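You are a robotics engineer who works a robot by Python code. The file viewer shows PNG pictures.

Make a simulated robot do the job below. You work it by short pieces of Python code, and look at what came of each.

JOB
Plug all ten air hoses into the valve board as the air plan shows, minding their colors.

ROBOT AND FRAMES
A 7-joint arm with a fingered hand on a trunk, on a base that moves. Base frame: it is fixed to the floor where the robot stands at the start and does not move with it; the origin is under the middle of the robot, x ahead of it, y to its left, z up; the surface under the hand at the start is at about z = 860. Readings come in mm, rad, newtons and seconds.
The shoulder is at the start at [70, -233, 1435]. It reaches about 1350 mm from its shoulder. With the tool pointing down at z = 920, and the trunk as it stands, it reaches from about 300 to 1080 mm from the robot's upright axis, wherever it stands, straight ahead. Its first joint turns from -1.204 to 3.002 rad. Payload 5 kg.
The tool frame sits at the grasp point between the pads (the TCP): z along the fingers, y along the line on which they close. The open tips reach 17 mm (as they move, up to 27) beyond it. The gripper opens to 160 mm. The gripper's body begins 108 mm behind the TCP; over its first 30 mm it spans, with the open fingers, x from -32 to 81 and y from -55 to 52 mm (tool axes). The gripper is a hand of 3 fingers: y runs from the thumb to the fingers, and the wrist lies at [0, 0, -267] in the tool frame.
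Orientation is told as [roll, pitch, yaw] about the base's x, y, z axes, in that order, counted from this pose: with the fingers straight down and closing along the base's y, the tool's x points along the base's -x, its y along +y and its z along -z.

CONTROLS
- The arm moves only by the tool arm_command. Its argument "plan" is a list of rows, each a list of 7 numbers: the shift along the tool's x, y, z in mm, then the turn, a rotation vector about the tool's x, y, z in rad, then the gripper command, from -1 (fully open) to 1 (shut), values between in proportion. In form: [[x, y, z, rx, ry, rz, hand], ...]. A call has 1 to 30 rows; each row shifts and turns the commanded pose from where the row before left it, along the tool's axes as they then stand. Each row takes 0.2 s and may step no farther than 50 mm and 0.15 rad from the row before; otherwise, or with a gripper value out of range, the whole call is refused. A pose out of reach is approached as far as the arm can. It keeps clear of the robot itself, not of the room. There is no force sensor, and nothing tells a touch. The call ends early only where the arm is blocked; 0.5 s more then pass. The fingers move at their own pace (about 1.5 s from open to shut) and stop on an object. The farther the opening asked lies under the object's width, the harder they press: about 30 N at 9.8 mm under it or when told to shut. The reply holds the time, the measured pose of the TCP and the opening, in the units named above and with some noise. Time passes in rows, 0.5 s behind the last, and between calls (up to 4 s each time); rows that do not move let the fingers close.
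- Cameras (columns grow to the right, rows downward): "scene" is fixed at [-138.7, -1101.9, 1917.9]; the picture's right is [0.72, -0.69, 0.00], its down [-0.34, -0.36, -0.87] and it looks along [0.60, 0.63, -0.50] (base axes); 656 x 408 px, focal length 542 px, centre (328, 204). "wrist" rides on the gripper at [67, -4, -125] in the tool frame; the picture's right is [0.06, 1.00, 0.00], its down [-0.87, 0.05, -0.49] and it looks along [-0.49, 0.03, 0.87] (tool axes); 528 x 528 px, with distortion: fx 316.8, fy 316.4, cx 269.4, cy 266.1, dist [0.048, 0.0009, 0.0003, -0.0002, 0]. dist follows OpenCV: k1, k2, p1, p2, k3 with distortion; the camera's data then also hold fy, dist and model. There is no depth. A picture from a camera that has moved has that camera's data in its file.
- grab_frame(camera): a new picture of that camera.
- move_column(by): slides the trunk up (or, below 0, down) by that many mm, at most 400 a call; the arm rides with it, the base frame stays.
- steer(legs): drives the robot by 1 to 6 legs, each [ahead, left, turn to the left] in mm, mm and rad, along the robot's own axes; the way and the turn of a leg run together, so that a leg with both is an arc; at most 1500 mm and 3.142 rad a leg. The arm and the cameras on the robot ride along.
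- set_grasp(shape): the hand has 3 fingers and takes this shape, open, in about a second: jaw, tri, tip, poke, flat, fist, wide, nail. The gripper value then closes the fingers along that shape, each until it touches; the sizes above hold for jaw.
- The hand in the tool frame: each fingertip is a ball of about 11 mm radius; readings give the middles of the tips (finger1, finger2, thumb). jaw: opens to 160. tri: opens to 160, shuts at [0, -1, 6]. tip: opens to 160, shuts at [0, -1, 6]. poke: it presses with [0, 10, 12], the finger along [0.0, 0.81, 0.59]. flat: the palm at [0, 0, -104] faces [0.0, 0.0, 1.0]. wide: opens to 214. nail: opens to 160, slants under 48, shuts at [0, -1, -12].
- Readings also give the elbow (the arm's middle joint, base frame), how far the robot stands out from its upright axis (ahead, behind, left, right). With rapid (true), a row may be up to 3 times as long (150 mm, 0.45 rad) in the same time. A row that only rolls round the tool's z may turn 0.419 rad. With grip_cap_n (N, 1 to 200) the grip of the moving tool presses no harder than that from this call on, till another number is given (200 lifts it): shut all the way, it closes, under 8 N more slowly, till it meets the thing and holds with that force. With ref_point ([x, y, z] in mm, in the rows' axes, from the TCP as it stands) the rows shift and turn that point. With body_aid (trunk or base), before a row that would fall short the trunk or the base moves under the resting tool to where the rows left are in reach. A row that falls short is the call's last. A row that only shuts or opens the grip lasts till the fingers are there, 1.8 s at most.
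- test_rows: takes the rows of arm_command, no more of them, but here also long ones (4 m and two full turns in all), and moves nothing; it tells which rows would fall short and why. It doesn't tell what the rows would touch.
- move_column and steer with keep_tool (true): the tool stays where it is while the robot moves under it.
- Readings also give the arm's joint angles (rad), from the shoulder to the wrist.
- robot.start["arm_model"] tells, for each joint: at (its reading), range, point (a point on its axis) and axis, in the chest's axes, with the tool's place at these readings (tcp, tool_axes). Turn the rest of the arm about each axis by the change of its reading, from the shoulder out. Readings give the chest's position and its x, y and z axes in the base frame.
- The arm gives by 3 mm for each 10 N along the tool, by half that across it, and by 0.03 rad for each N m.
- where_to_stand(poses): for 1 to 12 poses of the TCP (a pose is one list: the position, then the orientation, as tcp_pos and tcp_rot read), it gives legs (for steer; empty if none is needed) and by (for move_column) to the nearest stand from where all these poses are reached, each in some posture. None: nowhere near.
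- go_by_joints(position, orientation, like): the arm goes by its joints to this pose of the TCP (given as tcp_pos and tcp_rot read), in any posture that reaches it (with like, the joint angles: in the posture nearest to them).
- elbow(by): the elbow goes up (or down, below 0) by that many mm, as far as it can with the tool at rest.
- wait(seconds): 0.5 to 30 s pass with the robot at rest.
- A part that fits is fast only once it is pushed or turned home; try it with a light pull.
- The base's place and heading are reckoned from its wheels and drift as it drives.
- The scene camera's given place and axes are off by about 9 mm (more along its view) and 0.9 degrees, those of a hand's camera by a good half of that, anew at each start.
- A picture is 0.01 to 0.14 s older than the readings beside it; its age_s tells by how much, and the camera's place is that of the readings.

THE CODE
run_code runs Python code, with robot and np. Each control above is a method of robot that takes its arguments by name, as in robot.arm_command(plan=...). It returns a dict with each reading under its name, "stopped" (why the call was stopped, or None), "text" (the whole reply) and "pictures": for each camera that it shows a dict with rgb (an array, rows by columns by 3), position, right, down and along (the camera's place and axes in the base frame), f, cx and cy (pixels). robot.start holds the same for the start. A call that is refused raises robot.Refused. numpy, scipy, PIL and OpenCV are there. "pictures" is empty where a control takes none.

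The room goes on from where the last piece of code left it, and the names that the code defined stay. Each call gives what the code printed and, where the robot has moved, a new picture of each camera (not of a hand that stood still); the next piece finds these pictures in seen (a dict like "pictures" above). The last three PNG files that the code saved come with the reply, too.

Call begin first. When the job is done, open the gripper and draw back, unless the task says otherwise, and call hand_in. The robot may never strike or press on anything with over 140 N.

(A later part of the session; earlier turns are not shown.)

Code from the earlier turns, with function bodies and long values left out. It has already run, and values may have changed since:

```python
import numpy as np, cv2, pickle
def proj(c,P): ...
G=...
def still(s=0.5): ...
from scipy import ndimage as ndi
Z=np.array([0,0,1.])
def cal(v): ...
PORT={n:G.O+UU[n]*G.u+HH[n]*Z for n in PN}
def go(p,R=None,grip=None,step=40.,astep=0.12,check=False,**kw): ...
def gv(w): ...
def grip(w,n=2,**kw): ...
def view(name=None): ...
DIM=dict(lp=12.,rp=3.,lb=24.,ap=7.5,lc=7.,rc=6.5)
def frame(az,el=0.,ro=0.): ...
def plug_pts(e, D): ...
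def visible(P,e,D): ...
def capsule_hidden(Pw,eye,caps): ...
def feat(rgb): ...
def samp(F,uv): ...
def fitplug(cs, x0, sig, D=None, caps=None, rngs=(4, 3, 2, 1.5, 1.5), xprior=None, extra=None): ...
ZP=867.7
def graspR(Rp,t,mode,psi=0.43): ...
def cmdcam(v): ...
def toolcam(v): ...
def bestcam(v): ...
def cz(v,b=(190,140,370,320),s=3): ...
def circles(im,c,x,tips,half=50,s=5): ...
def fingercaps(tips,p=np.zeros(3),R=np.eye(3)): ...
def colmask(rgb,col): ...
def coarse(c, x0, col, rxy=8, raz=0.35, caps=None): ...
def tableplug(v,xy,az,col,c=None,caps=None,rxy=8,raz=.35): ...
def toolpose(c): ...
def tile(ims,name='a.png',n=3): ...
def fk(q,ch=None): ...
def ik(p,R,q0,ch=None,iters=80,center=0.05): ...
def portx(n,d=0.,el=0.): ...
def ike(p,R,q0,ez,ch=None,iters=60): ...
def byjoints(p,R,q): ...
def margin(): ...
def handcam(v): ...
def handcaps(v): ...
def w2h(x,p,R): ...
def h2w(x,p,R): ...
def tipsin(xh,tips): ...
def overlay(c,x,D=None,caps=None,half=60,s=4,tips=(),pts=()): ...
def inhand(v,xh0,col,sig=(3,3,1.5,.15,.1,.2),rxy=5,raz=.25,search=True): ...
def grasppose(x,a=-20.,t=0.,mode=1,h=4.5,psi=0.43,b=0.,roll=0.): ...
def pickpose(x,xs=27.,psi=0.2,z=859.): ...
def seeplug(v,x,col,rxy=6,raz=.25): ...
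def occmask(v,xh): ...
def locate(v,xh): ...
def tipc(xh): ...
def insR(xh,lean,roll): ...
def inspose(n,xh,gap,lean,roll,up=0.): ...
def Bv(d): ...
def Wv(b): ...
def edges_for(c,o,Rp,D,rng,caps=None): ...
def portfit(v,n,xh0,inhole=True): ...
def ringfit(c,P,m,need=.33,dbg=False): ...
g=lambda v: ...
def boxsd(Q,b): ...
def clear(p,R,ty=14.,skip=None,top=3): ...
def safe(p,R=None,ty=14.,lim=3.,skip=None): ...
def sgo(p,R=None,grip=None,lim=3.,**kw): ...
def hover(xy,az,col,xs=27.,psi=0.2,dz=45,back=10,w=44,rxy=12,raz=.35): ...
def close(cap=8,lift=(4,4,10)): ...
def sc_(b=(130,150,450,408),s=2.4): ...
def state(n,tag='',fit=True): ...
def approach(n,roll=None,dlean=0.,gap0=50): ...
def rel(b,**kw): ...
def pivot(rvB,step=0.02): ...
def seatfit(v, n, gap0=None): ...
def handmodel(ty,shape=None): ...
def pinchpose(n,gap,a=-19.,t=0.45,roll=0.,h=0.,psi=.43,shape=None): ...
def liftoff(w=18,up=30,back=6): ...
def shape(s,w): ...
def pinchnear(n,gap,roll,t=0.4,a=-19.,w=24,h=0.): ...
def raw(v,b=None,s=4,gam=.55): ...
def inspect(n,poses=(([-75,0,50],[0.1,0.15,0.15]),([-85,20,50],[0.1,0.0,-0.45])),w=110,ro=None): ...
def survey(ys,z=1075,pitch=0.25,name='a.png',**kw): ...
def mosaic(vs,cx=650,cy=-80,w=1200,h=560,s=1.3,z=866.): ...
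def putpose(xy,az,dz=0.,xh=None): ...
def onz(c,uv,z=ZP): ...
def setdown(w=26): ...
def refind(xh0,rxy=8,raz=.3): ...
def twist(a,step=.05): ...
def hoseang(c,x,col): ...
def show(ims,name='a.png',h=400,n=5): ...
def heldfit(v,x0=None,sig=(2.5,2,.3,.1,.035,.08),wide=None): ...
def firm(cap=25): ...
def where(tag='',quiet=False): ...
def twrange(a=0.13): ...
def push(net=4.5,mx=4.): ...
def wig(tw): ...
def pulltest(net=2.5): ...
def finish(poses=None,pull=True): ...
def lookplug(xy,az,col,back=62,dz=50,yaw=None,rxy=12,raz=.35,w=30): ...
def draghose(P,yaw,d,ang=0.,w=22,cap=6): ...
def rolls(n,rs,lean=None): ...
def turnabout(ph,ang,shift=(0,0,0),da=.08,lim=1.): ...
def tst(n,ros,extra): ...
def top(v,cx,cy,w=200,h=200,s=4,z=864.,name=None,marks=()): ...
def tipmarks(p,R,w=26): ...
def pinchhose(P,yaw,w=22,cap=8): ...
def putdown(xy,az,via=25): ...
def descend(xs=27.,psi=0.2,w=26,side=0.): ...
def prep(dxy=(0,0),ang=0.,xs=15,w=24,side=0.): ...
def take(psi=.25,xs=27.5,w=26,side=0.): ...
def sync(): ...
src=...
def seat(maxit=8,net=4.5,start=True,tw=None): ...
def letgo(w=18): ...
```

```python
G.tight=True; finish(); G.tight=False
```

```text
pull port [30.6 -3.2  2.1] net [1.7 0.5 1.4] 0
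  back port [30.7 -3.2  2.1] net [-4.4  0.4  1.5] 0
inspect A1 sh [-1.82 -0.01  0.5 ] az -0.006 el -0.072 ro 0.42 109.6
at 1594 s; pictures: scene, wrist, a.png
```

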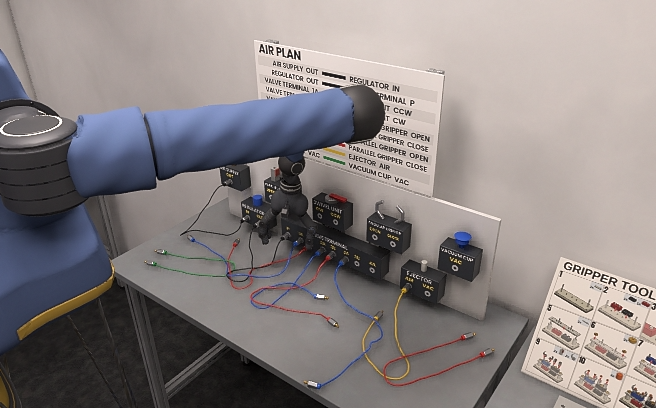

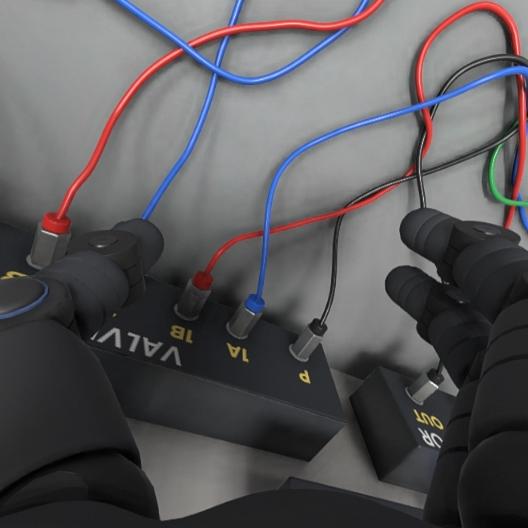

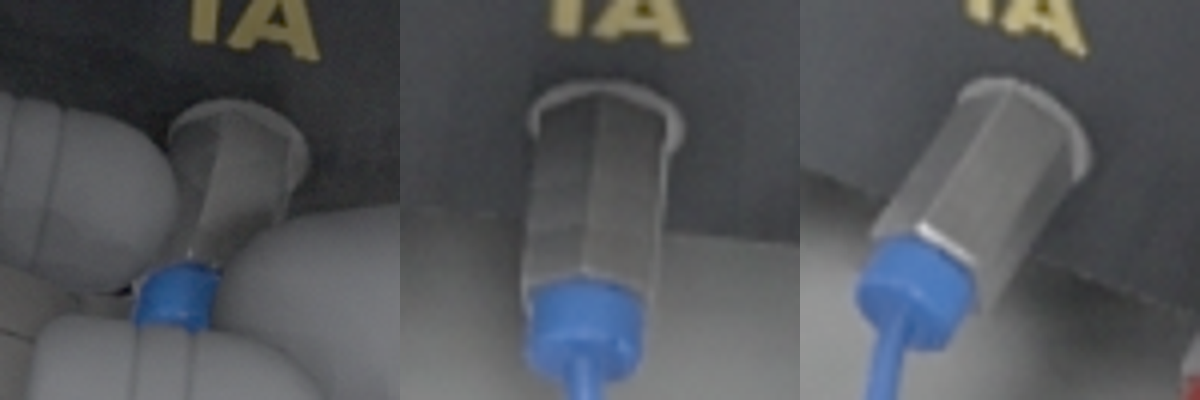

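```python
src='''
def pinring(c,n):
    g=cv2.GaussianBlur(np.sqrt(c['rgb'].astype(np.float32).mean(2)+4),(0,0),.4); t=np.linspace(0,2*np.pi,72,endpoint=False); D=np.cos(t)[:,None]*G.u+np.sin(t)[:,None]*Z
    Rp=frame(G.yaw,0,0); e=Rp.T@(c['position']-PORT[n]); Dm=dict(DIM); Q=(D*9.35)@Rp
    d=e-Q; d/=np.linalg.norm(d,axis=1,keepdims=True); S=Q[:,None]+d[:,None]*np.arange(.5,50,.5)[None,:,None]
    m=~((np.hypot(S[...,1],S[...,2])<9.2)&(S[...,0]>-32)).any(1); D=D[m]; t=t[m]
    def I(P): uv=proj(c,P.reshape(-1,3)); return ndi.map_coordinates(g,[uv[:,1],uv[:,0]],order=1).reshape(P.shape[:-1])
    best=(-1e9,)
    for a in np.arange(-4,4.01,.25):
        for b in np.arange(-4,4.01,.25):
            o=PORT[n]+a*G.u+b*Z; s=(I(o+D*8.8)-I(o+D*9.9)).mean()
            if s>best[0]: best=(s,a,b)
    a,b=best[1:]
    for it in range(3):
        o=PORT[n]+a*G.u+b*Z; r=np.arange(8.3,10.5,.05); V=I(o+D[:,None]*r[None,:,None]); gr=np.clip(-(V[:,8:]-V[:,:-8]),0,None); rr=r[4:-4]
        w=np.clip(gr-.6*gr.max(1,keepdims=True),0,None); ro=(w*rr).sum(1)/(w.sum(1)+1e-9)-9.35; wt=np.sqrt(gr.max(1))
        sol=np.linalg.lstsq(np.c_[np.cos(t),np.sin(t)]*wt[:,None],ro*wt,rcond=None)[0]; a+=sol[0]; b+=sol[1]
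    c2=dict(c); c2['position']=c['position']-a*G.u-b*Z; return c2,(round(a,1),round(b,1),round(float(best[0]),1))
def gapfit(n,vs,ro=None):
    VS=[]; offs=[]
    for v in vs:
        c,o=pinring(cal(v),n); offs.append(o); c['wall']=(PORT[n]+.7*G.n,G.n); c['nopin']=True; c['gain']=1.5; c.pop('F',None); VS.append(c)
    def ex(y):
        A=frame(*y[3:])[:,0]; q=y[:3]+A*((PORT[n]-y[:3])@G.n)/(A@G.n); return Bv(q-PORT[n])[1:]/0.2
    best=None
    for g in (0,1.5,3.5):
        for r_ in ((0.1,.45,.8) if ro is None else (ro,)):
            x0=portx(n,g); x0[5]=r_; x,info=fitplug(VS,x0,(2,1,1,.025,.025,.2),rngs=(3,2,1.5),extra=ex)
            if best is None or info['score']>best[1]['score']: best=(x,info)
    x,info=best; print('gap',n,Bv(x[:3]-PORT[n]).round(2),'az %.3f el %.3f ro %.2f'%(x[3]-G.yaw,x[4],x[5]),info['score'],[tuple(map(float,o)) for o in offs])
    return x,VS
def inspect(n,poses=(([-75,0,50],[0.1,0.15,0.15]),([-85,20,50],[0.1,0.0,-0.45])),w=110,ro=None):
    vs=[]
    if abs(G.grip-gv(w))>.01: grip(w,1,grip_cap_n=200)
    for b,rp in poses: sgo(PORT[n]+Wv(b),rp); still(); vs.append(view())
    x,VS=gapfit(n,vs,ro); G.ims=[]
    for c in VS:
        uv=proj(c,PORT[n]-10*G.n); b=(int(uv[0])-33,int(uv[1])-33,int(uv[0])+33,int(uv[1])+33); G.ims.append(raw(c,b,6))
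    return x
'''
open('lib43.py','w').write(src); exec(src)
for n in G.done:
    vs=[v for v in G.views if 'pc' in v and v['tips'][2][1]<-55 and v['tips'][2][1]>-75 and (np.abs(Bv(v['pc']-PORT[n])-[-83,-5,52])<[12,28,6]).all()]
    vs=[v for v in vs if any(np.linalg.norm(Bv(v['pc']-PORT[n])-b)<.5 for b in ([-80,0,55],[-90,-25,55],[-75,-10,50],[-85,-30,50],[-75,0,50],[-85,20,50]))][-2:]
    if vs: gapfit(n,vs)
```

```text
gap RIN [-0.25  0.16 -0.06] az -0.040 el 0.015 ro 0.43 126.5 [(0.1, 0.8, 2.1), (-1.0, -4.0, 2.4)]
gap SUP [-0.28  0.14  0.06] az -0.020 el -0.013 ro -0.12 133.8 [(0.5, -0.7, 2.2), (0.5, -0.6, 1.7)]
gap P [-0.06  0.07  0.01] az 0.008 el -0.021 ro -0.03 136.3 [(0.3, 0.5, 1.8), (1.4, -1.1, 2.0)]
gap B2 [0.06 0.05 0.08] az 0.009 el -0.016 ro 0.04 131.1 [(-0.0, -0.0, 1.6), (1.6, -0.8, 2.3)]
gap A2 [-0.02  0.03 -0.02] az -0.001 el 0.005 ro 0.11 134.3 [(0.5, -1.8, 1.6), (1.5, -0.6, 2.4)]
gap B1 [-0.14  0.02  0.01] az -0.021 el 0.007 ro 0.34 131.5 [(-0.7, 0.0, 1.7), (0.3, -2.1, 2.2)]
gap ROUT [-0.02 -0.02 -0.01] az -0.019 el -0.014 ro 0.40 126.7 [(0.4, -1.6, 2.3), (-0.9, 1.1, 1.8)]
gap A3 [0.05 0.1  0.03] az -0.011 el -0.008 ro 0.75 130.4 [(0.3, 0.3, 1.6), (-0.7, 0.9, 2.1)]
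gap A1 [-0.18 -0.03  0.06] az -0.015 el -0.011 ro 0.37 131.3 [(-0.9, -0.7, 1.6), (1.7, 0.4, 2.2)]
at 1594 s; pictures: none, as the robot has not moved
```

```python
sgo([660,-100,1020],[0,0,0.3],grip=gv(30)); sgo([545,-410,960],[0,0,0.]); sync(); v=view(); c=cal(v)
M=cv2.GaussianBlur(colmask(c['rgb'],'blue'),(0,0),1); ys=np.arange(-440,-395,.5); uv=proj(c,np.c_[535+0*ys,ys,863+0*ys]); y0=ys[ndi.map_coordinates(M,[uv[:,1],uv[:,0]],order=1).argmax()]; print(y0)
pinchhose((535,y0),0.,cap=5); turnabout([0,0],0,(85,25,0)); grip(26,3); go(G.pc+[0,0,30],step=10); sgo([560,-395,965],[0,0,0.15],grip=gv(60)); still(); v=view()
show(G.ims+[top(v,580,-400,180,180,3)],h=500)
```

```text
sync [0.3 2.6 1.3] [-2.  3.  3.]
-419.0
[[14.9, 4.8, -10.7], [-14.9, 6.8, -10.6], [0.1, -10.0, -12.8]]
at 1616 s; pictures: scene, wrist, a.png
```

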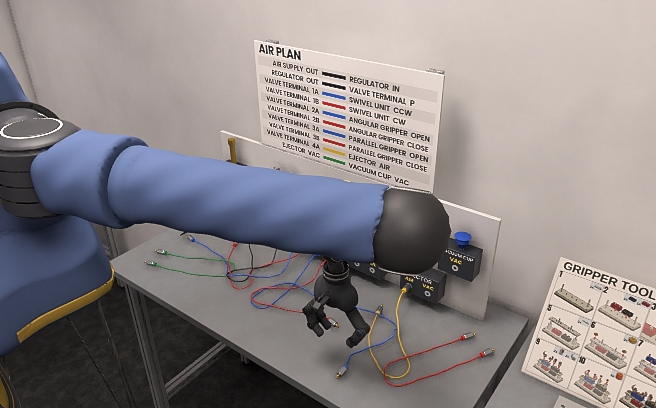

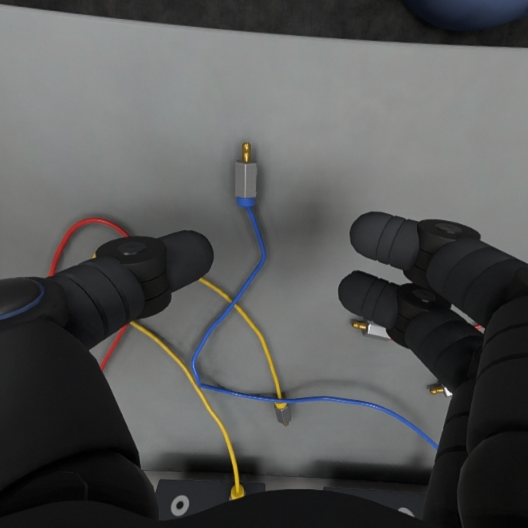

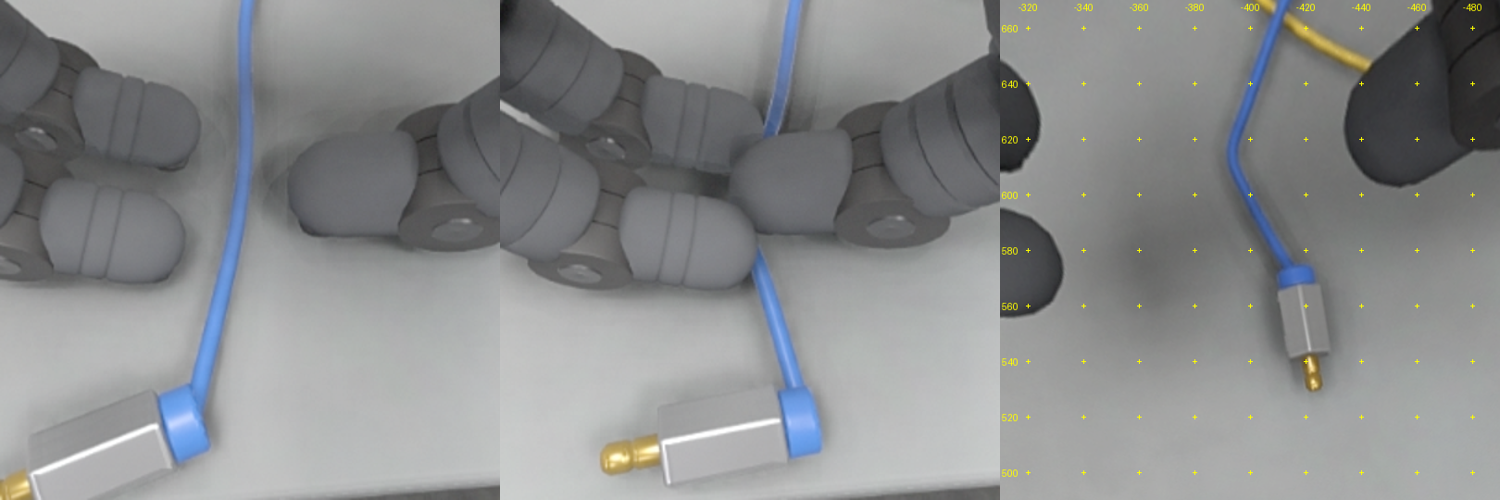

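```python
sgo([565,-415,960],[0,0,1.7],grip=gv(30)); sgo([565,-415,960],[0,0,3.1]); print(margin())
x,info=hover((545,-421),3.28,'blue',xs=14,psi=0,w=30,back=0); print(hoseang(cal(G.views[-1]),x,'blue'))
prep((-12,70),-0.3,xs=14,w=22); b=hoseang(cal(G.views[-1]),G.x,'blue'); print(margin()); show(G.ims)
if b[0]>-.12 and take(psi=float(np.clip(.3-b[0],.1,.4))): rolls('PGO',(0,.1,.2,.3))
```

```text
q[ 1.69  1.1  -2.21  2.09 -1.08 -0.21 -2.18] m=0.36(j3) elbow [ 353. -719. 1526.]
hover [ 539.861 -420.122    3.304] 88.5 1.95 q[ 1.55  1.09 -2.18  2.02 -1.   -0.27 -2.42] m=0.39(j3) elbow [ 358. -716. 1497.] []
(np.float64(-0.38), 1.0)
 down 858.0 857.6 [14.18 -0.28  9.89  0.01  0.    0.5 ] 81.1
plug [ 526.581 -342.065    2.952] 80.8
hose (np.float64(-0.17), 1.0)
q[ 1.46  0.97 -2.14  2.05 -1.   -0.35 -2.  ] m=0.43(j3) elbow [ 410. -679. 1468.]
at 1637 s; pictures: scene, wrist, a.png
```

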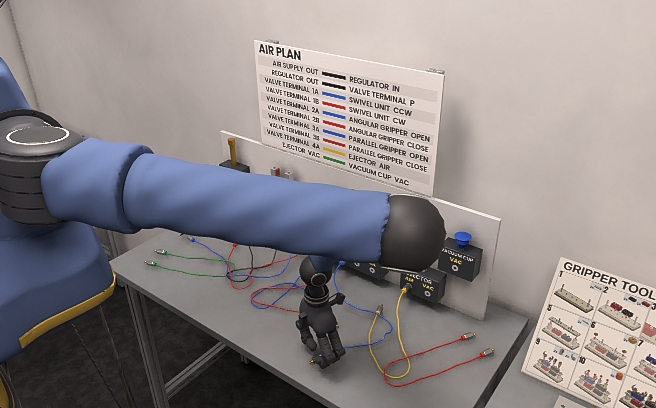

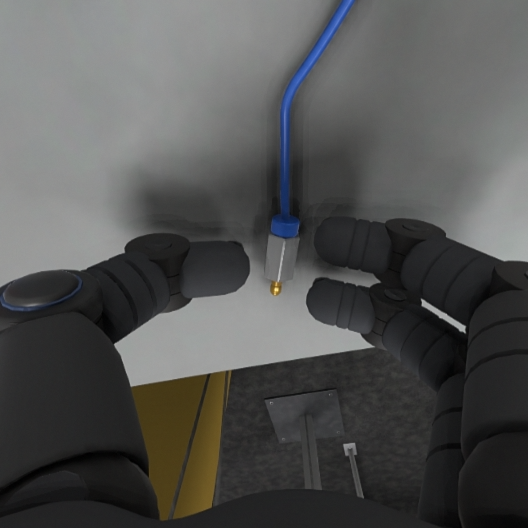

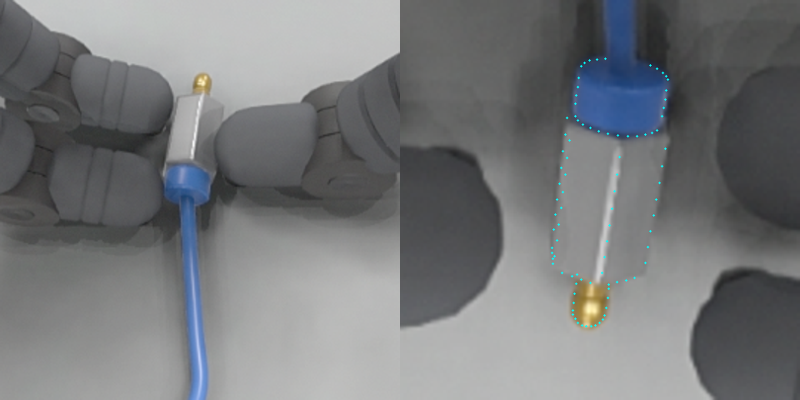

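```python
if take(psi=.42): rolls('PGO',(0,.1,.2,.3))
```

```text
down 859.6 859.3 [26.96 -9.37  8.46 -0.42  0.01  0.58] 76.8
 shut 3.9 [[15.3, 5.4, -12.0], [-14.8, 14.2, -11.7], [-0.3, -17.2, -13.6]]
 held 1.7 [[15.3, 5.4, -12.0], [-14.8, 13.0, -11.7], [0.2, -15.3, -12.9]] [30.642 -4.409  4.325 -0.131 -0.042  0.441] 50.2
firm [30.26 -4.01  4.31 -0.12 -0.06  0.56] 54.4 [[15.5, 3.3, -12.5], [-14.8, 13.0, -11.7], [0.2, -15.3, -12.9]]
GOOD
  0 [(5.7, 'th1', 'pg'), (5.7, 'th2', 'pg'), (14.0, 'th0', 'pg')]
  0.1 [(5.7, 'th1', 'pg'), (5.7, 'th2', 'pg'), (14.0, 'th0', 'pg')]
  0.2 [(5.7, 'th1', 'pg'), (5.7, 'th2', 'pg'), (13.5, 'palm', 'pgj')]
  0.3 [(5.7, 'th1', 'pg'), (5.7, 'th2', 'pg'), (13.5, 'palm', 'pgj')]
at 1649 s; pictures: scene, wrist, a.png
```

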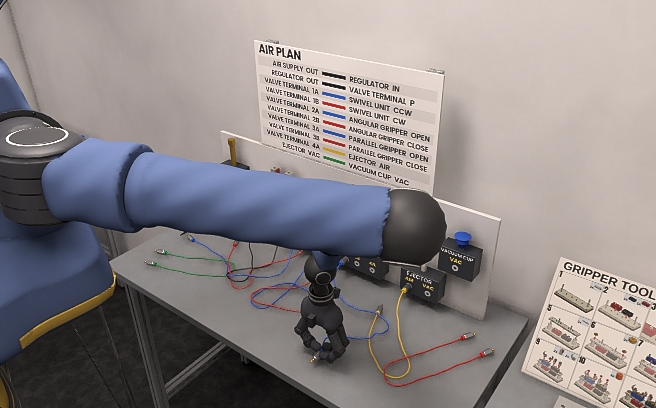

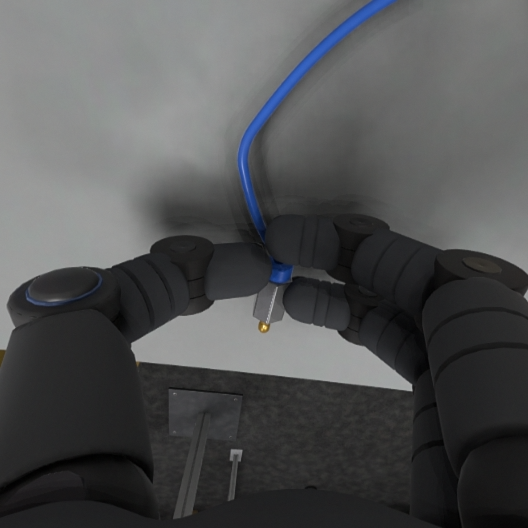

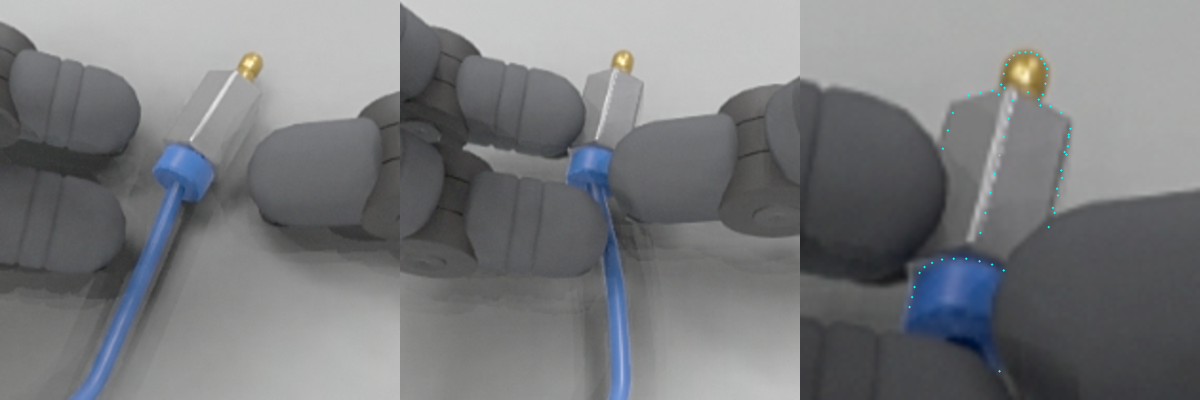

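```python
sgo([580,-340,1050],[0,0,2.6],step=12,astep=.08); sgo([625,-260,1290],[0,0,1.7],step=12,astep=.08); sgo([640,-80,1290],[0,0,1.1],step=12,astep=.08); sgo([660,110,1220],[0.1,0,0.5],step=12,astep=.08); sgo([700,135,1070],[0.1,0,0.27],step=10,astep=.08); sync()
e=approach('PGO',0.1,dlean=-0.0); show(G.ims)
```

```text
sync [ 1.3 -0.6 -1.2] [-3. -2. -4.]
far tip [-51.6  -0.1  -0.6] az/el 0.002 -0.056 xh [28.96 -3.89  4.28 -0.13 -0.12  0.52] 48.9 ['PGO'] lag [-0.2 -0.1  0. ]
near tip [-14.2   0.2  -0.2] az/el 0.002 0.014 xh [29.26 -3.82  4.29 -0.13 -0.1   0.54] 48.7 ['PGO'] lag [ 0.5  0.  -0.3]
fine tip [-5.3 -0.9 -0.3] az/el -0.001 -0.006 xh [28.86 -3.98  4.28 -0.13 -0.12  0.54] 47.7 ['PGO'] lag [ 0.5 -0.7 -0.4]
fine tip [-5.6  0.2  0.7] az/el 0.003 0.006 xh [29.11 -3.85  4.29 -0.13 -0.11  0.53] 0 ['PGO'] lag [-0.3 -0.7  0.2]
fine tip [-4.9  0.  -0.3] az/el 0.000 0.009 xh [29.11 -3.85  4.29 -0.13 -0.11  0.53] 0 ['PGO'] lag [-0.2 -0.6 -0.2]
q[ 1.67  0.13 -2.03  1.62 -1.   -0.01  1.21] m=0.47(j5) elbow [ 627. -276. 1571.] [(6.3, 'ff0', 'pg'), (8.1, 'th1', 'pg'), (8.1, 'th2', 'pg')]
at 1678 s; pictures: scene, wrist, a.png
```

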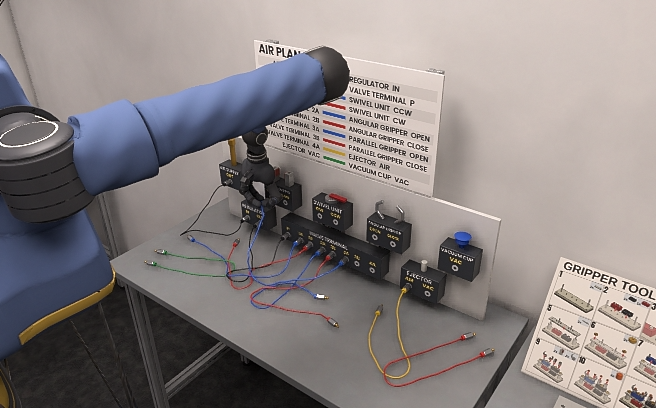

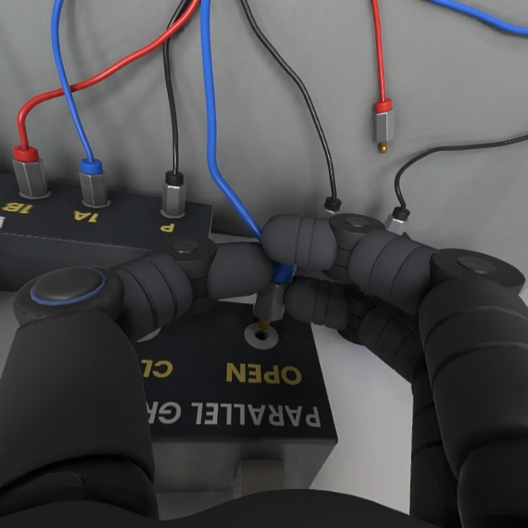

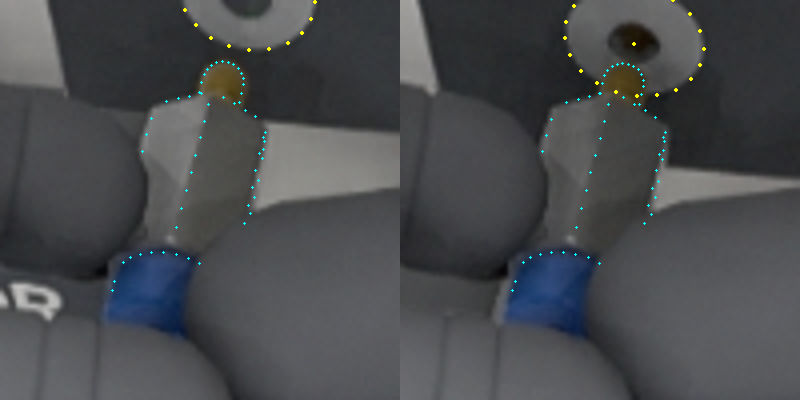

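```python
okk=seat()
if okk: finish()
else: show(G.ims[-5:])
```

```text
in port [38.5 -5.6  4. ] net [-1.3  0.5 -0.5] 1
  twist range [ 0.12 -0.12]
  it0 port [33.9 -4.4  3.7] net [-2.3 -0.1 -0.1] 1
  it1 port [29.3 -3.7  3.8] net [-0.8 -0.3  0.2] 0
  it2 port [29.4 -3.   3.8] net [-4.5 -0.9 -0.2] 0
  HOME?
  pull port [29.6 -4.2  3.2] net [2.1 0.2 0.5] 0
  back port [28.8 -4.   2.9] net [-3.2  0.1  0.9] 0
gap PGO [-0.25  0.   -0.01] az -0.018 el 0.005 ro 0.60 130.0 [(0.5, 1.1, 2.1), (0.8, -1.4, 2.0)]
at 1708 s; pictures: scene, wrist, a.png
```

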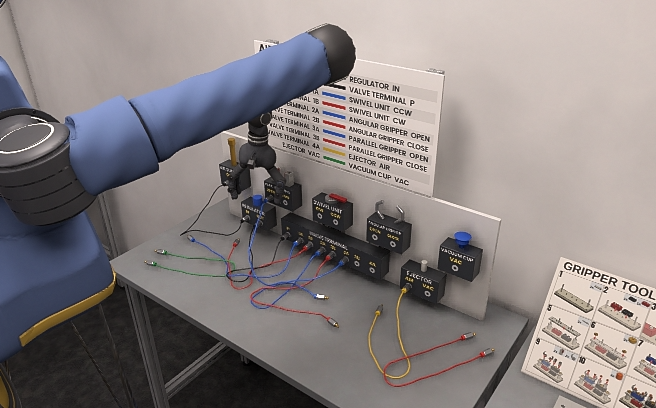

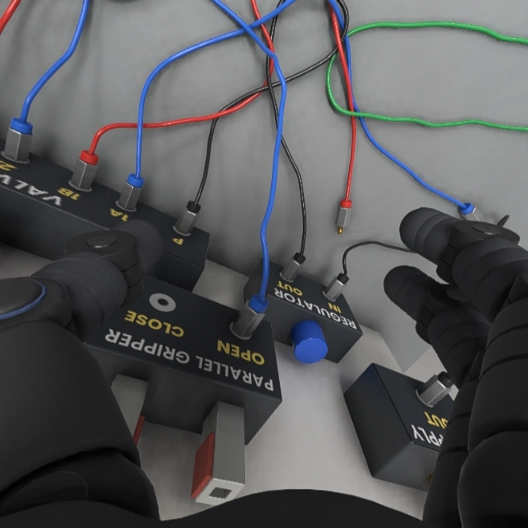

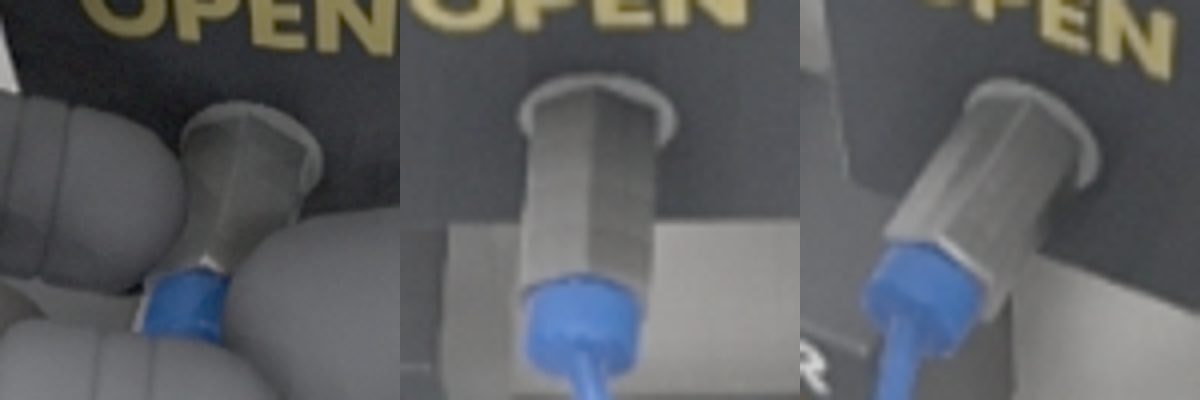

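```python
sgo(G.pc+Wv([-70,0,0]),[0,0.1,0.15])
vs=survey([-100,-260,-420,-560],z=1060,pitch=0.0,name='b.png',cx=710,cy=-340,w=700,h=440,s=2.2)
```

```text
at 1719 s; pictures: scene, wrist, b.png
```

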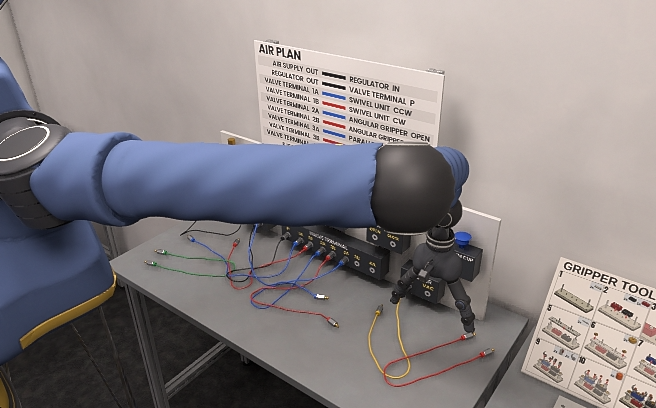

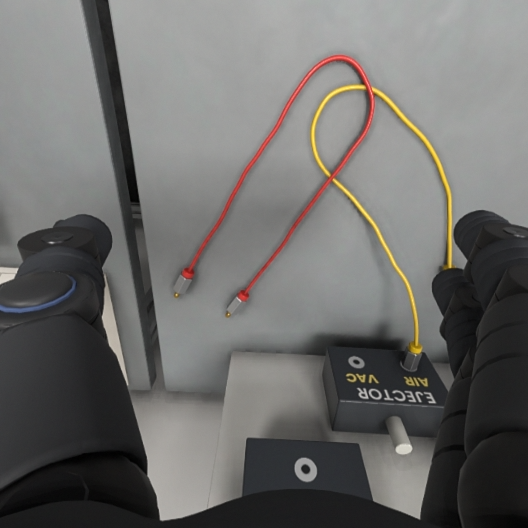

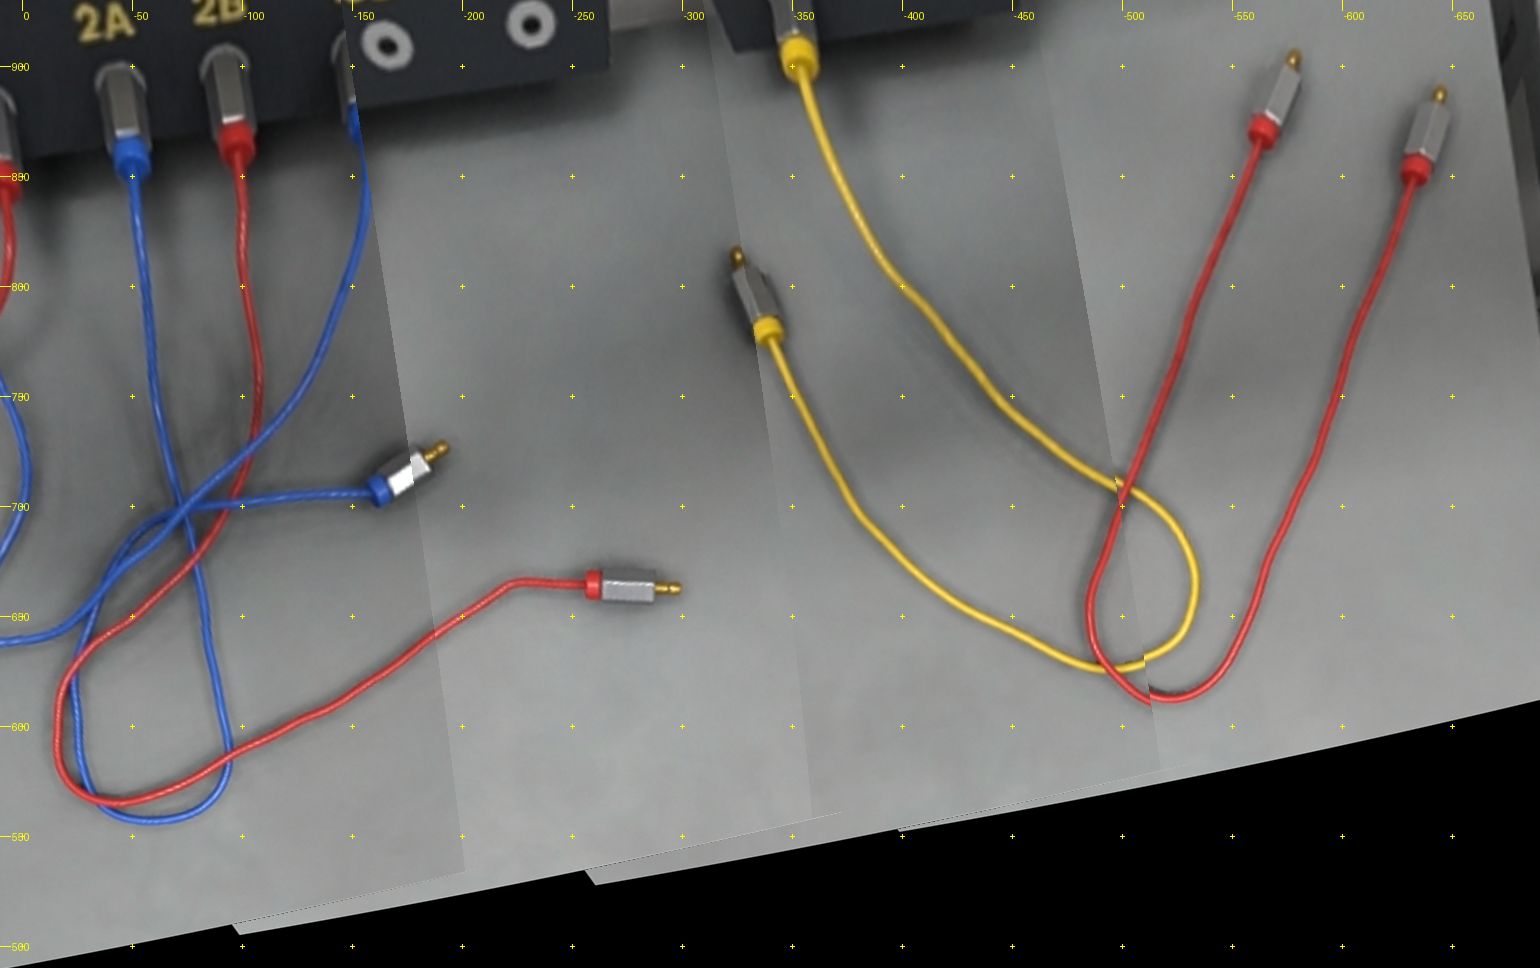

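```python
sgo([740,-370,1000],[0,0,0.6],grip=gv(30)); sync()
x,info=hover((804,-329),0.42,'yellow',w=30,psi=.25); b=hoseang(cal(G.views[-1]),x,'yellow'); print(b)
if info['score']>55 and abs(b[0])<.2 and take(psi=float(np.clip(.27-b[0],.1,.42))): rolls('A4',(-.25,-.3,-.35,-.4,-.45))
```

```text
sync [ 2.9 -0.7 -0.4] [ 6.  3. -4.]
hover [ 805.35  -329.462    0.393] 75.5 1.94 q[ 1.57  0.74 -2.14  1.6  -1.   -0.02  0.18] m=0.43(j3) elbow [ 508. -589. 1499.] [(20.3, 'th1', 'plugEAIR'), (20.3, 'th2', 'plugEAIR')]
(np.float64(-0.02), 1.0)
 down 860.1 860.1 [28.36 -7.39  7.96 -0.29  0.01  0.43] 73.6
 shut 3.5 [[14.5, 6.5, -11.4], [-15.2, 15.0, -11.0], [-0.2, -16.8, -13.5]]
 held 0.8 [[14.3, 5.1, -11.7], [-15.1, 13.0, -10.6], [-0.5, -16.2, -12.7]] [29.342 -3.37   4.247 -0.096 -0.092  0.511] 51.9
firm [28.96 -2.82  4.27 -0.09 -0.11  0.5 ] 49.1 [[15.4, 3.0, -12.7], [-15.1, 13.0, -10.6], [0.0, -14.7, -13.1]]
GOOD
  -0.25 [(2.5, 'box', 'ag'), (4.6, 'palm', 'ag'), (9.2, 'ff2', 'term')]
  -0.3 [(4.6, 'palm', 'ag'), (9.2, 'ff2', 'term'), (9.3, 'box', 'ag')]
  -0.35 [(4.6, 'palm', 'ag'), (9.2, 'ff2', 'term'), (10.0, 'ff1', 'plugA3')]
  -0.4 [(4.6, 'palm', 'ag'), (6.3, 'ff1', 'plugA3'), (6.3, 'ff2', 'plugA3')]
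  -0.45 [(2.7, 'ff1', 'plugA3'), (2.7, 'ff2', 'plugA3'), (4.6, 'palm', 'ag')]
at 1736 s; pictures: scene, wrist, a.png
```

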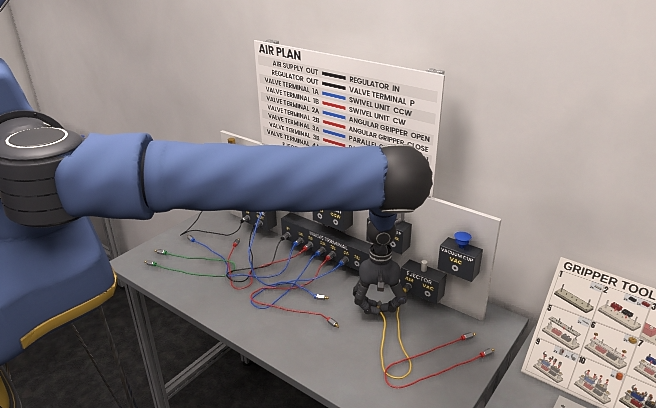

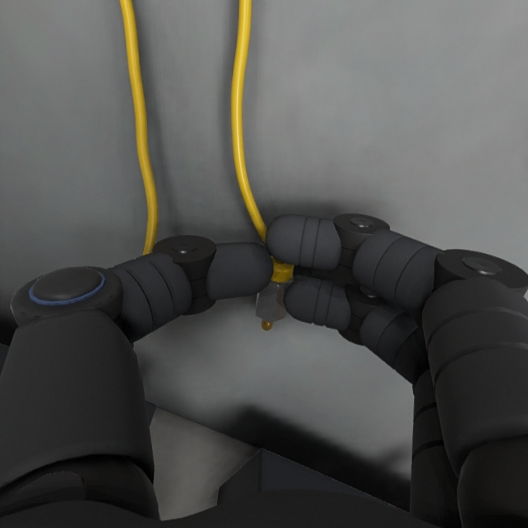

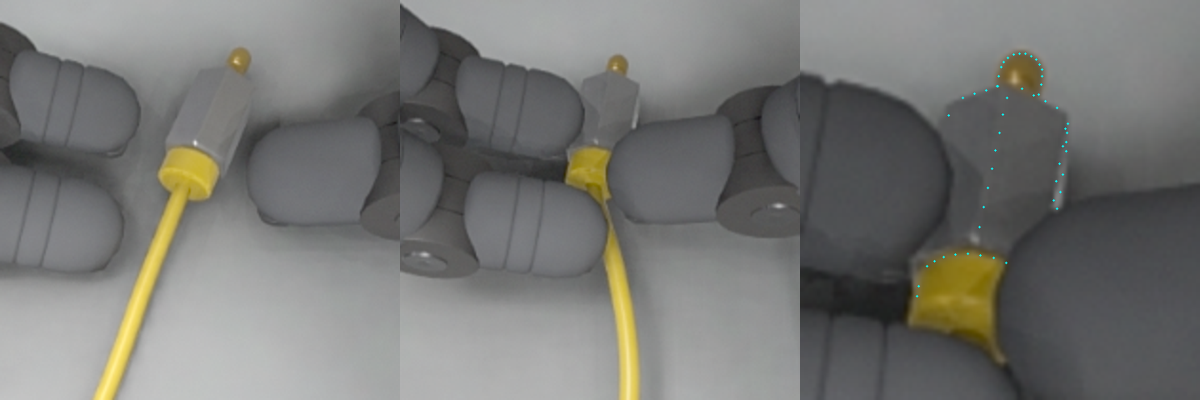

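```python
sgo(G.pc+[-10,10,45],step=10); sgo([765,-262,930],[0,0,0.24],step=8,astep=.08)
e=approach('A4',-0.35,dlean=-0.01)
okk=np.hypot(e[1],e[2])<1 and seat()
if okk: finish()
else: show(G.ims[-5:])
```

```text
far tip [-51.6   0.1  -1.5] az/el -0.019 -0.039 xh [28.78 -2.77  4.24 -0.09 -0.14  0.46] 45.6 ['B3', 'A4'] lag [-1.4  0.2 -1.2]
near tip [-15.8   0.3  -1.4] az/el 0.001 -0.004 xh [28.89 -2.8   4.24 -0.09 -0.13  0.45] 44.0 ['B3', 'A4'] lag [-0.9  0.2 -1.4]
fine tip [-5.5  0.4  0. ] az/el 0.005 -0.010 xh [28.84 -2.82  4.26 -0.09 -0.14  0.45] 45.4 ['A4'] lag [-1.4  0.5 -1.3]
q[ 1.49  0.46 -2.08  1.54 -1.24 -0.37  0.86] m=0.23(j5) elbow [ 585. -453. 1483.] [(4.9, 'ff0', 'term'), (7.4, 'ff1', 'term'), (9.0, 'palm', 'ag')]
  in port [37.7 -3.2  3.1] net [-0.2 -0.8 -0.1] 1
  twist range [ 0.1 -0.1]
  it0 port [33.1 -3.   2.6] net [-2.  -0.2  0.7] 1
  it1 port [30.5 -2.1  2.8] net [-2.1 -0.8  0.9] 0
  it2 port [29.  -2.1  3.1] net [-3.5 -0.9  0.5] 0
  it3 port [29.1 -2.2  1.8] net [-4.8 -0.4  1.5] 0
  HOME?
  pull port [28.7 -2.7  2.3] net [ 3.  -0.   0.9] 0
  back port [29.3 -2.3  2.7] net [-3.6 -0.6  0.7] 0
gap A4 [-0.11  0.05  0.01] az -0.010 el 0.011 ro 0.16 129.7 [(-0.3, 1.8, 1.5), (-0.0, -0.1, 2.5)]
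at 1777 s; pictures: scene, wrist, a.png
```

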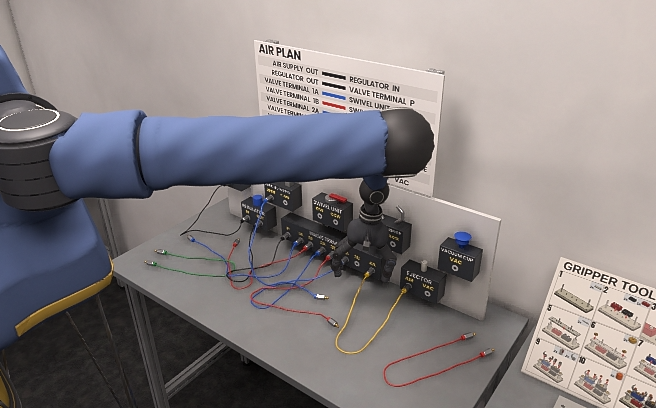

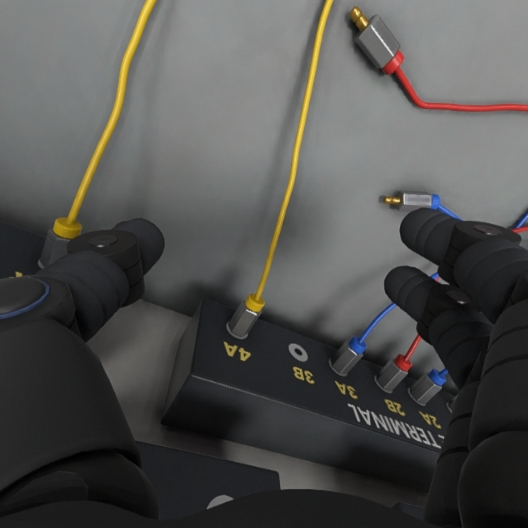

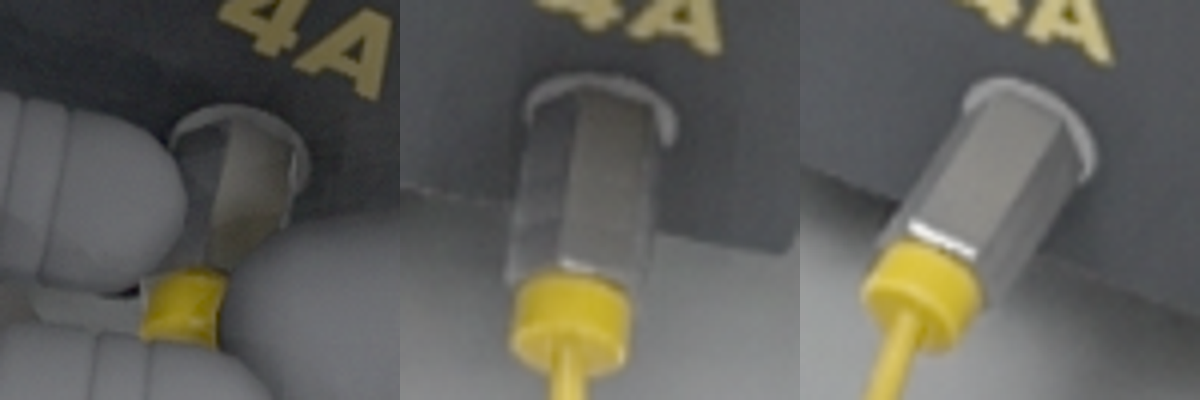

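```python
print(clear(*pickpose(np.array([890,-577,ZP,-.37,0,.54]),27.5,.25),26))
sgo([740,-400,1020],[0,0,0.1],grip=gv(30)); sgo([800,-560,990],[0,0,-0.1]); sync()
x,info=hover((890,-577),-0.37,'red',w=30,psi=.25); b=hoseang(cal(G.views[-1]),x,'red'); print(b)
cl=clear(*pickpose(x,27.5,.27-b[0]),24); print(cl)
if info['score']>55 and abs(b[0])<.2 and cl[0][0]>3 and take(psi=float(np.clip(.27-b[0],.1,.42))): rolls('B3',(0,.04,.08,.12))
```

```text
[(13.1, 'palm', 'cup'), (18.6, 'wrist', 'cup'), (19.6, 'flange', 'cup')]
sync [-1.1 -0.4 -0.7] [1. 1. 5.]
hover [ 891.63  -575.596   -0.391] 80.8 1.94 q[ 1.43  0.8  -2.    1.11 -1.04  0.13  0.48] m=0.42(j5) elbow [ 478. -613. 1475.] [(10.2, 'palm', 'cup'), (16.2, 'wrist', 'cup')]
(np.float64(-0.02), 1.0)
[(11.9, 'palm', 'cup'), (16.8, 'wrist', 'cup'), (17.4, 'flange', 'cup')]
 down 858.5 858.1 [26.52 -6.39  9.37 -0.29  0.    0.5 ] 74.5
 shut 7.7 [[15.4, 9.7, -11.3], [-14.5, 15.4, -11.0], [0.0, -19.1, -12.9]]
 held 0.4 [[14.1, 4.2, -11.5], [-14.8, 12.9, -11.6], [-1.1, -16.6, -13.5]] [28.132 -1.964  4.308 -0.047 -0.069  0.453] 48.0
firm [27.78 -1.49  4.29 -0.06 -0.09  0.48] 44.5 [[14.4, -0.4, -12.8], [-14.8, 14.3, -11.2], [0.6, -14.2, -12.7]]
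GOOD
  0 [(-0.2, 'ff0', 'plugA3'), (1.0, 'ff1', 'plugA3'), (2.3, 'palm', 'ag')]
  0.04 [(1.1, 'ff0', 'plugA3'), (2.3, 'palm', 'ag'), (2.6, 'ff1', 'plugA3')]
  0.08 [(2.3, 'palm', 'ag'), (2.5, 'ff0', 'plugA3'), (3.2, 'th1', 'plugA4')]
  0.12 [(1.3, 'th1', 'plugA4'), (1.4, 'box', 'ag'), (2.2, 'th0', 'plugA4')]
at 1799 s; pictures: scene, wrist, a.png
```

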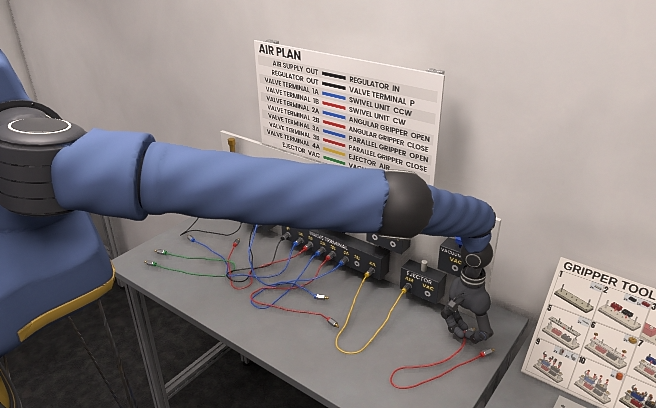

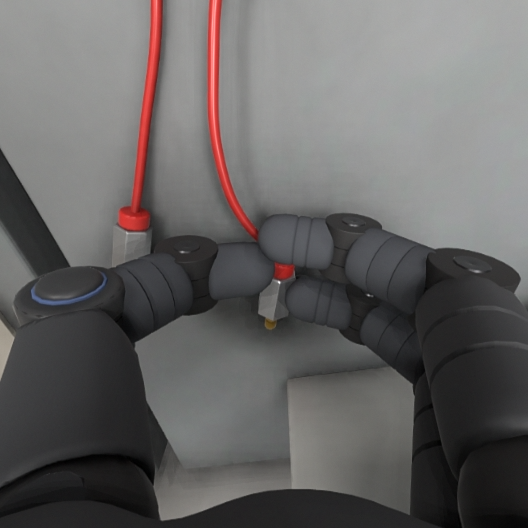

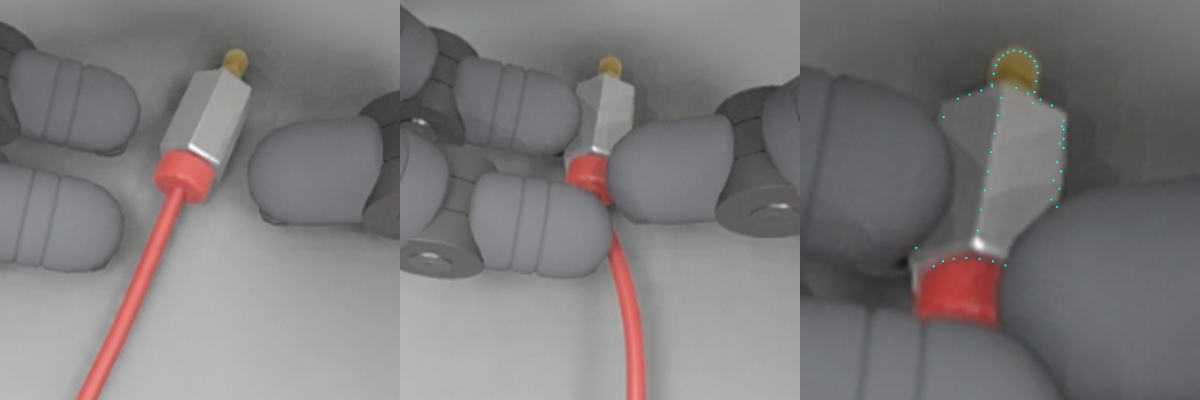

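```python
sgo([830,-560,930],step=10); sgo([770,-400,1010],[0,0,0.2],step=10); sgo([750,-215,990],step=10); sync()
e=approach('B3',0.07,dlean=-0.005); show(G.ims)
```

```text
sync [-0.4  1.8 -1.1] [-3. -1.  2.]
far tip [-50.3   0.1  -0.3] az/el -0.013 -0.015 xh [27.85 -1.53  4.27 -0.08 -0.1   0.53] 43.9 ['B3'] lag [-0.4  0.3 -0.2]
near tip [-15.2   0.4  -0.3] az/el 0.019 -0.010 xh [28.11 -1.85  4.29 -0.05 -0.11  0.53] 41.9 ['B3'] lag [-0.5  0.7 -0.3]
fine tip [-4.5  0.5  1.1] az/el 0.020 -0.009 xh [28.02 -1.74  4.28 -0.06 -0.11  0.58] 42.3 ['B3'] lag [0.1 1.  0.8]
fine tip [-5.  -0.4  0. ] az/el 0.012 -0.004 xh [27.98 -1.69  4.28 -0.07 -0.1   0.53] 0 ['B3'] lag [0.2 0.6 0.7]
q[ 1.43  0.62 -1.9   1.56 -1.03 -0.13  0.7 ] m=0.43(j5) elbow [ 540. -531. 1448.] [(1.6, 'ff0', 'plugA3'), (1.9, 'th1', 'plugA4'), (2.2, 'th0', 'plugA4')]
at 1817 s; pictures: scene, wrist, a.png
```

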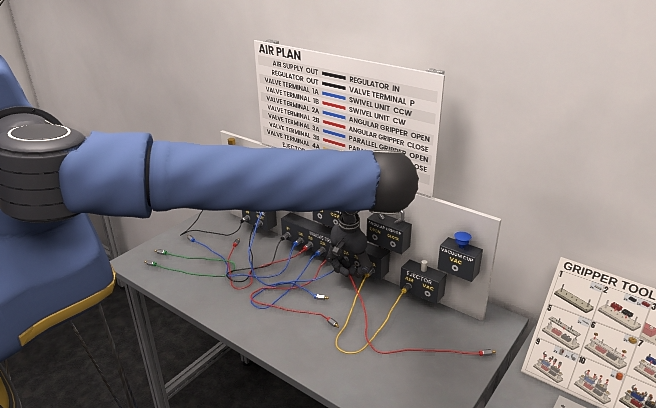

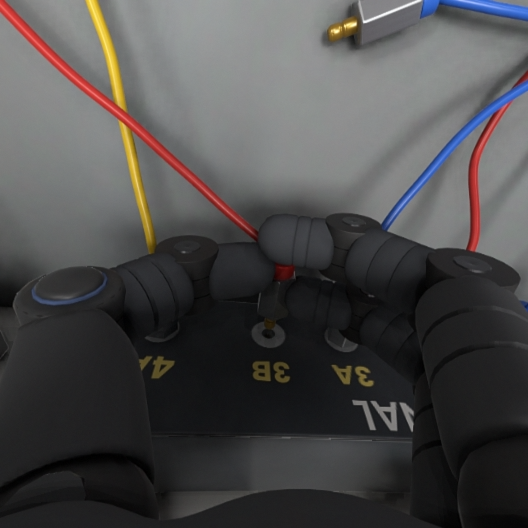

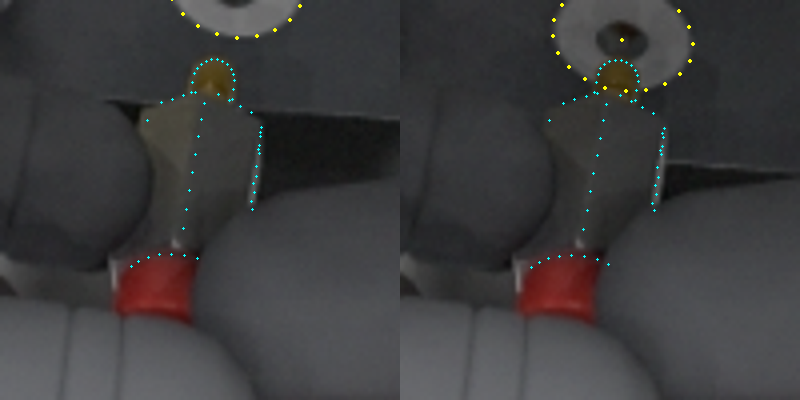

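```python
okk=seat(tw=(.035,-.035))
if okk: G.tight=True; finish(); G.tight=False
else: show(G.ims[-5:])
```

```text
in port [38.  -1.9  2.5] net [-1.9 -0.2  0.7] 1
  twist range [ 0.04 -0.04]
  it0 port [33.6 -1.4  2.6] net [-2.1 -0.2  1.1] 1
  it1 port [31.6 -1.   3.1] net [-2.5 -0.4  0.8] 1
  it2 port [28.5 -0.8  2.8] net [-1.8 -0.5  1.3] 0
  it3 port [27.3 -1.1  2.8] net [-3.6 -0.   1.3] 0
  it4 port [27.3 -1.1  2.7] net [-4.6 -0.1  1.5] 0
  HOME?
  pull port [28.5 -1.4  3.1] net [1.4 0.1 1. ] 0
  back port [27.9 -0.9  3.1] net [-4.  -0.4  1.1] 0
gap B3 [-0.06  0.09  0.04] az 0.010 el -0.011 ro 0.66 125.7 [(1.2, -0.6, 1.5), (0.6, 2.2, 2.1)]
at 1863 s; pictures: scene, wrist, a.png
```

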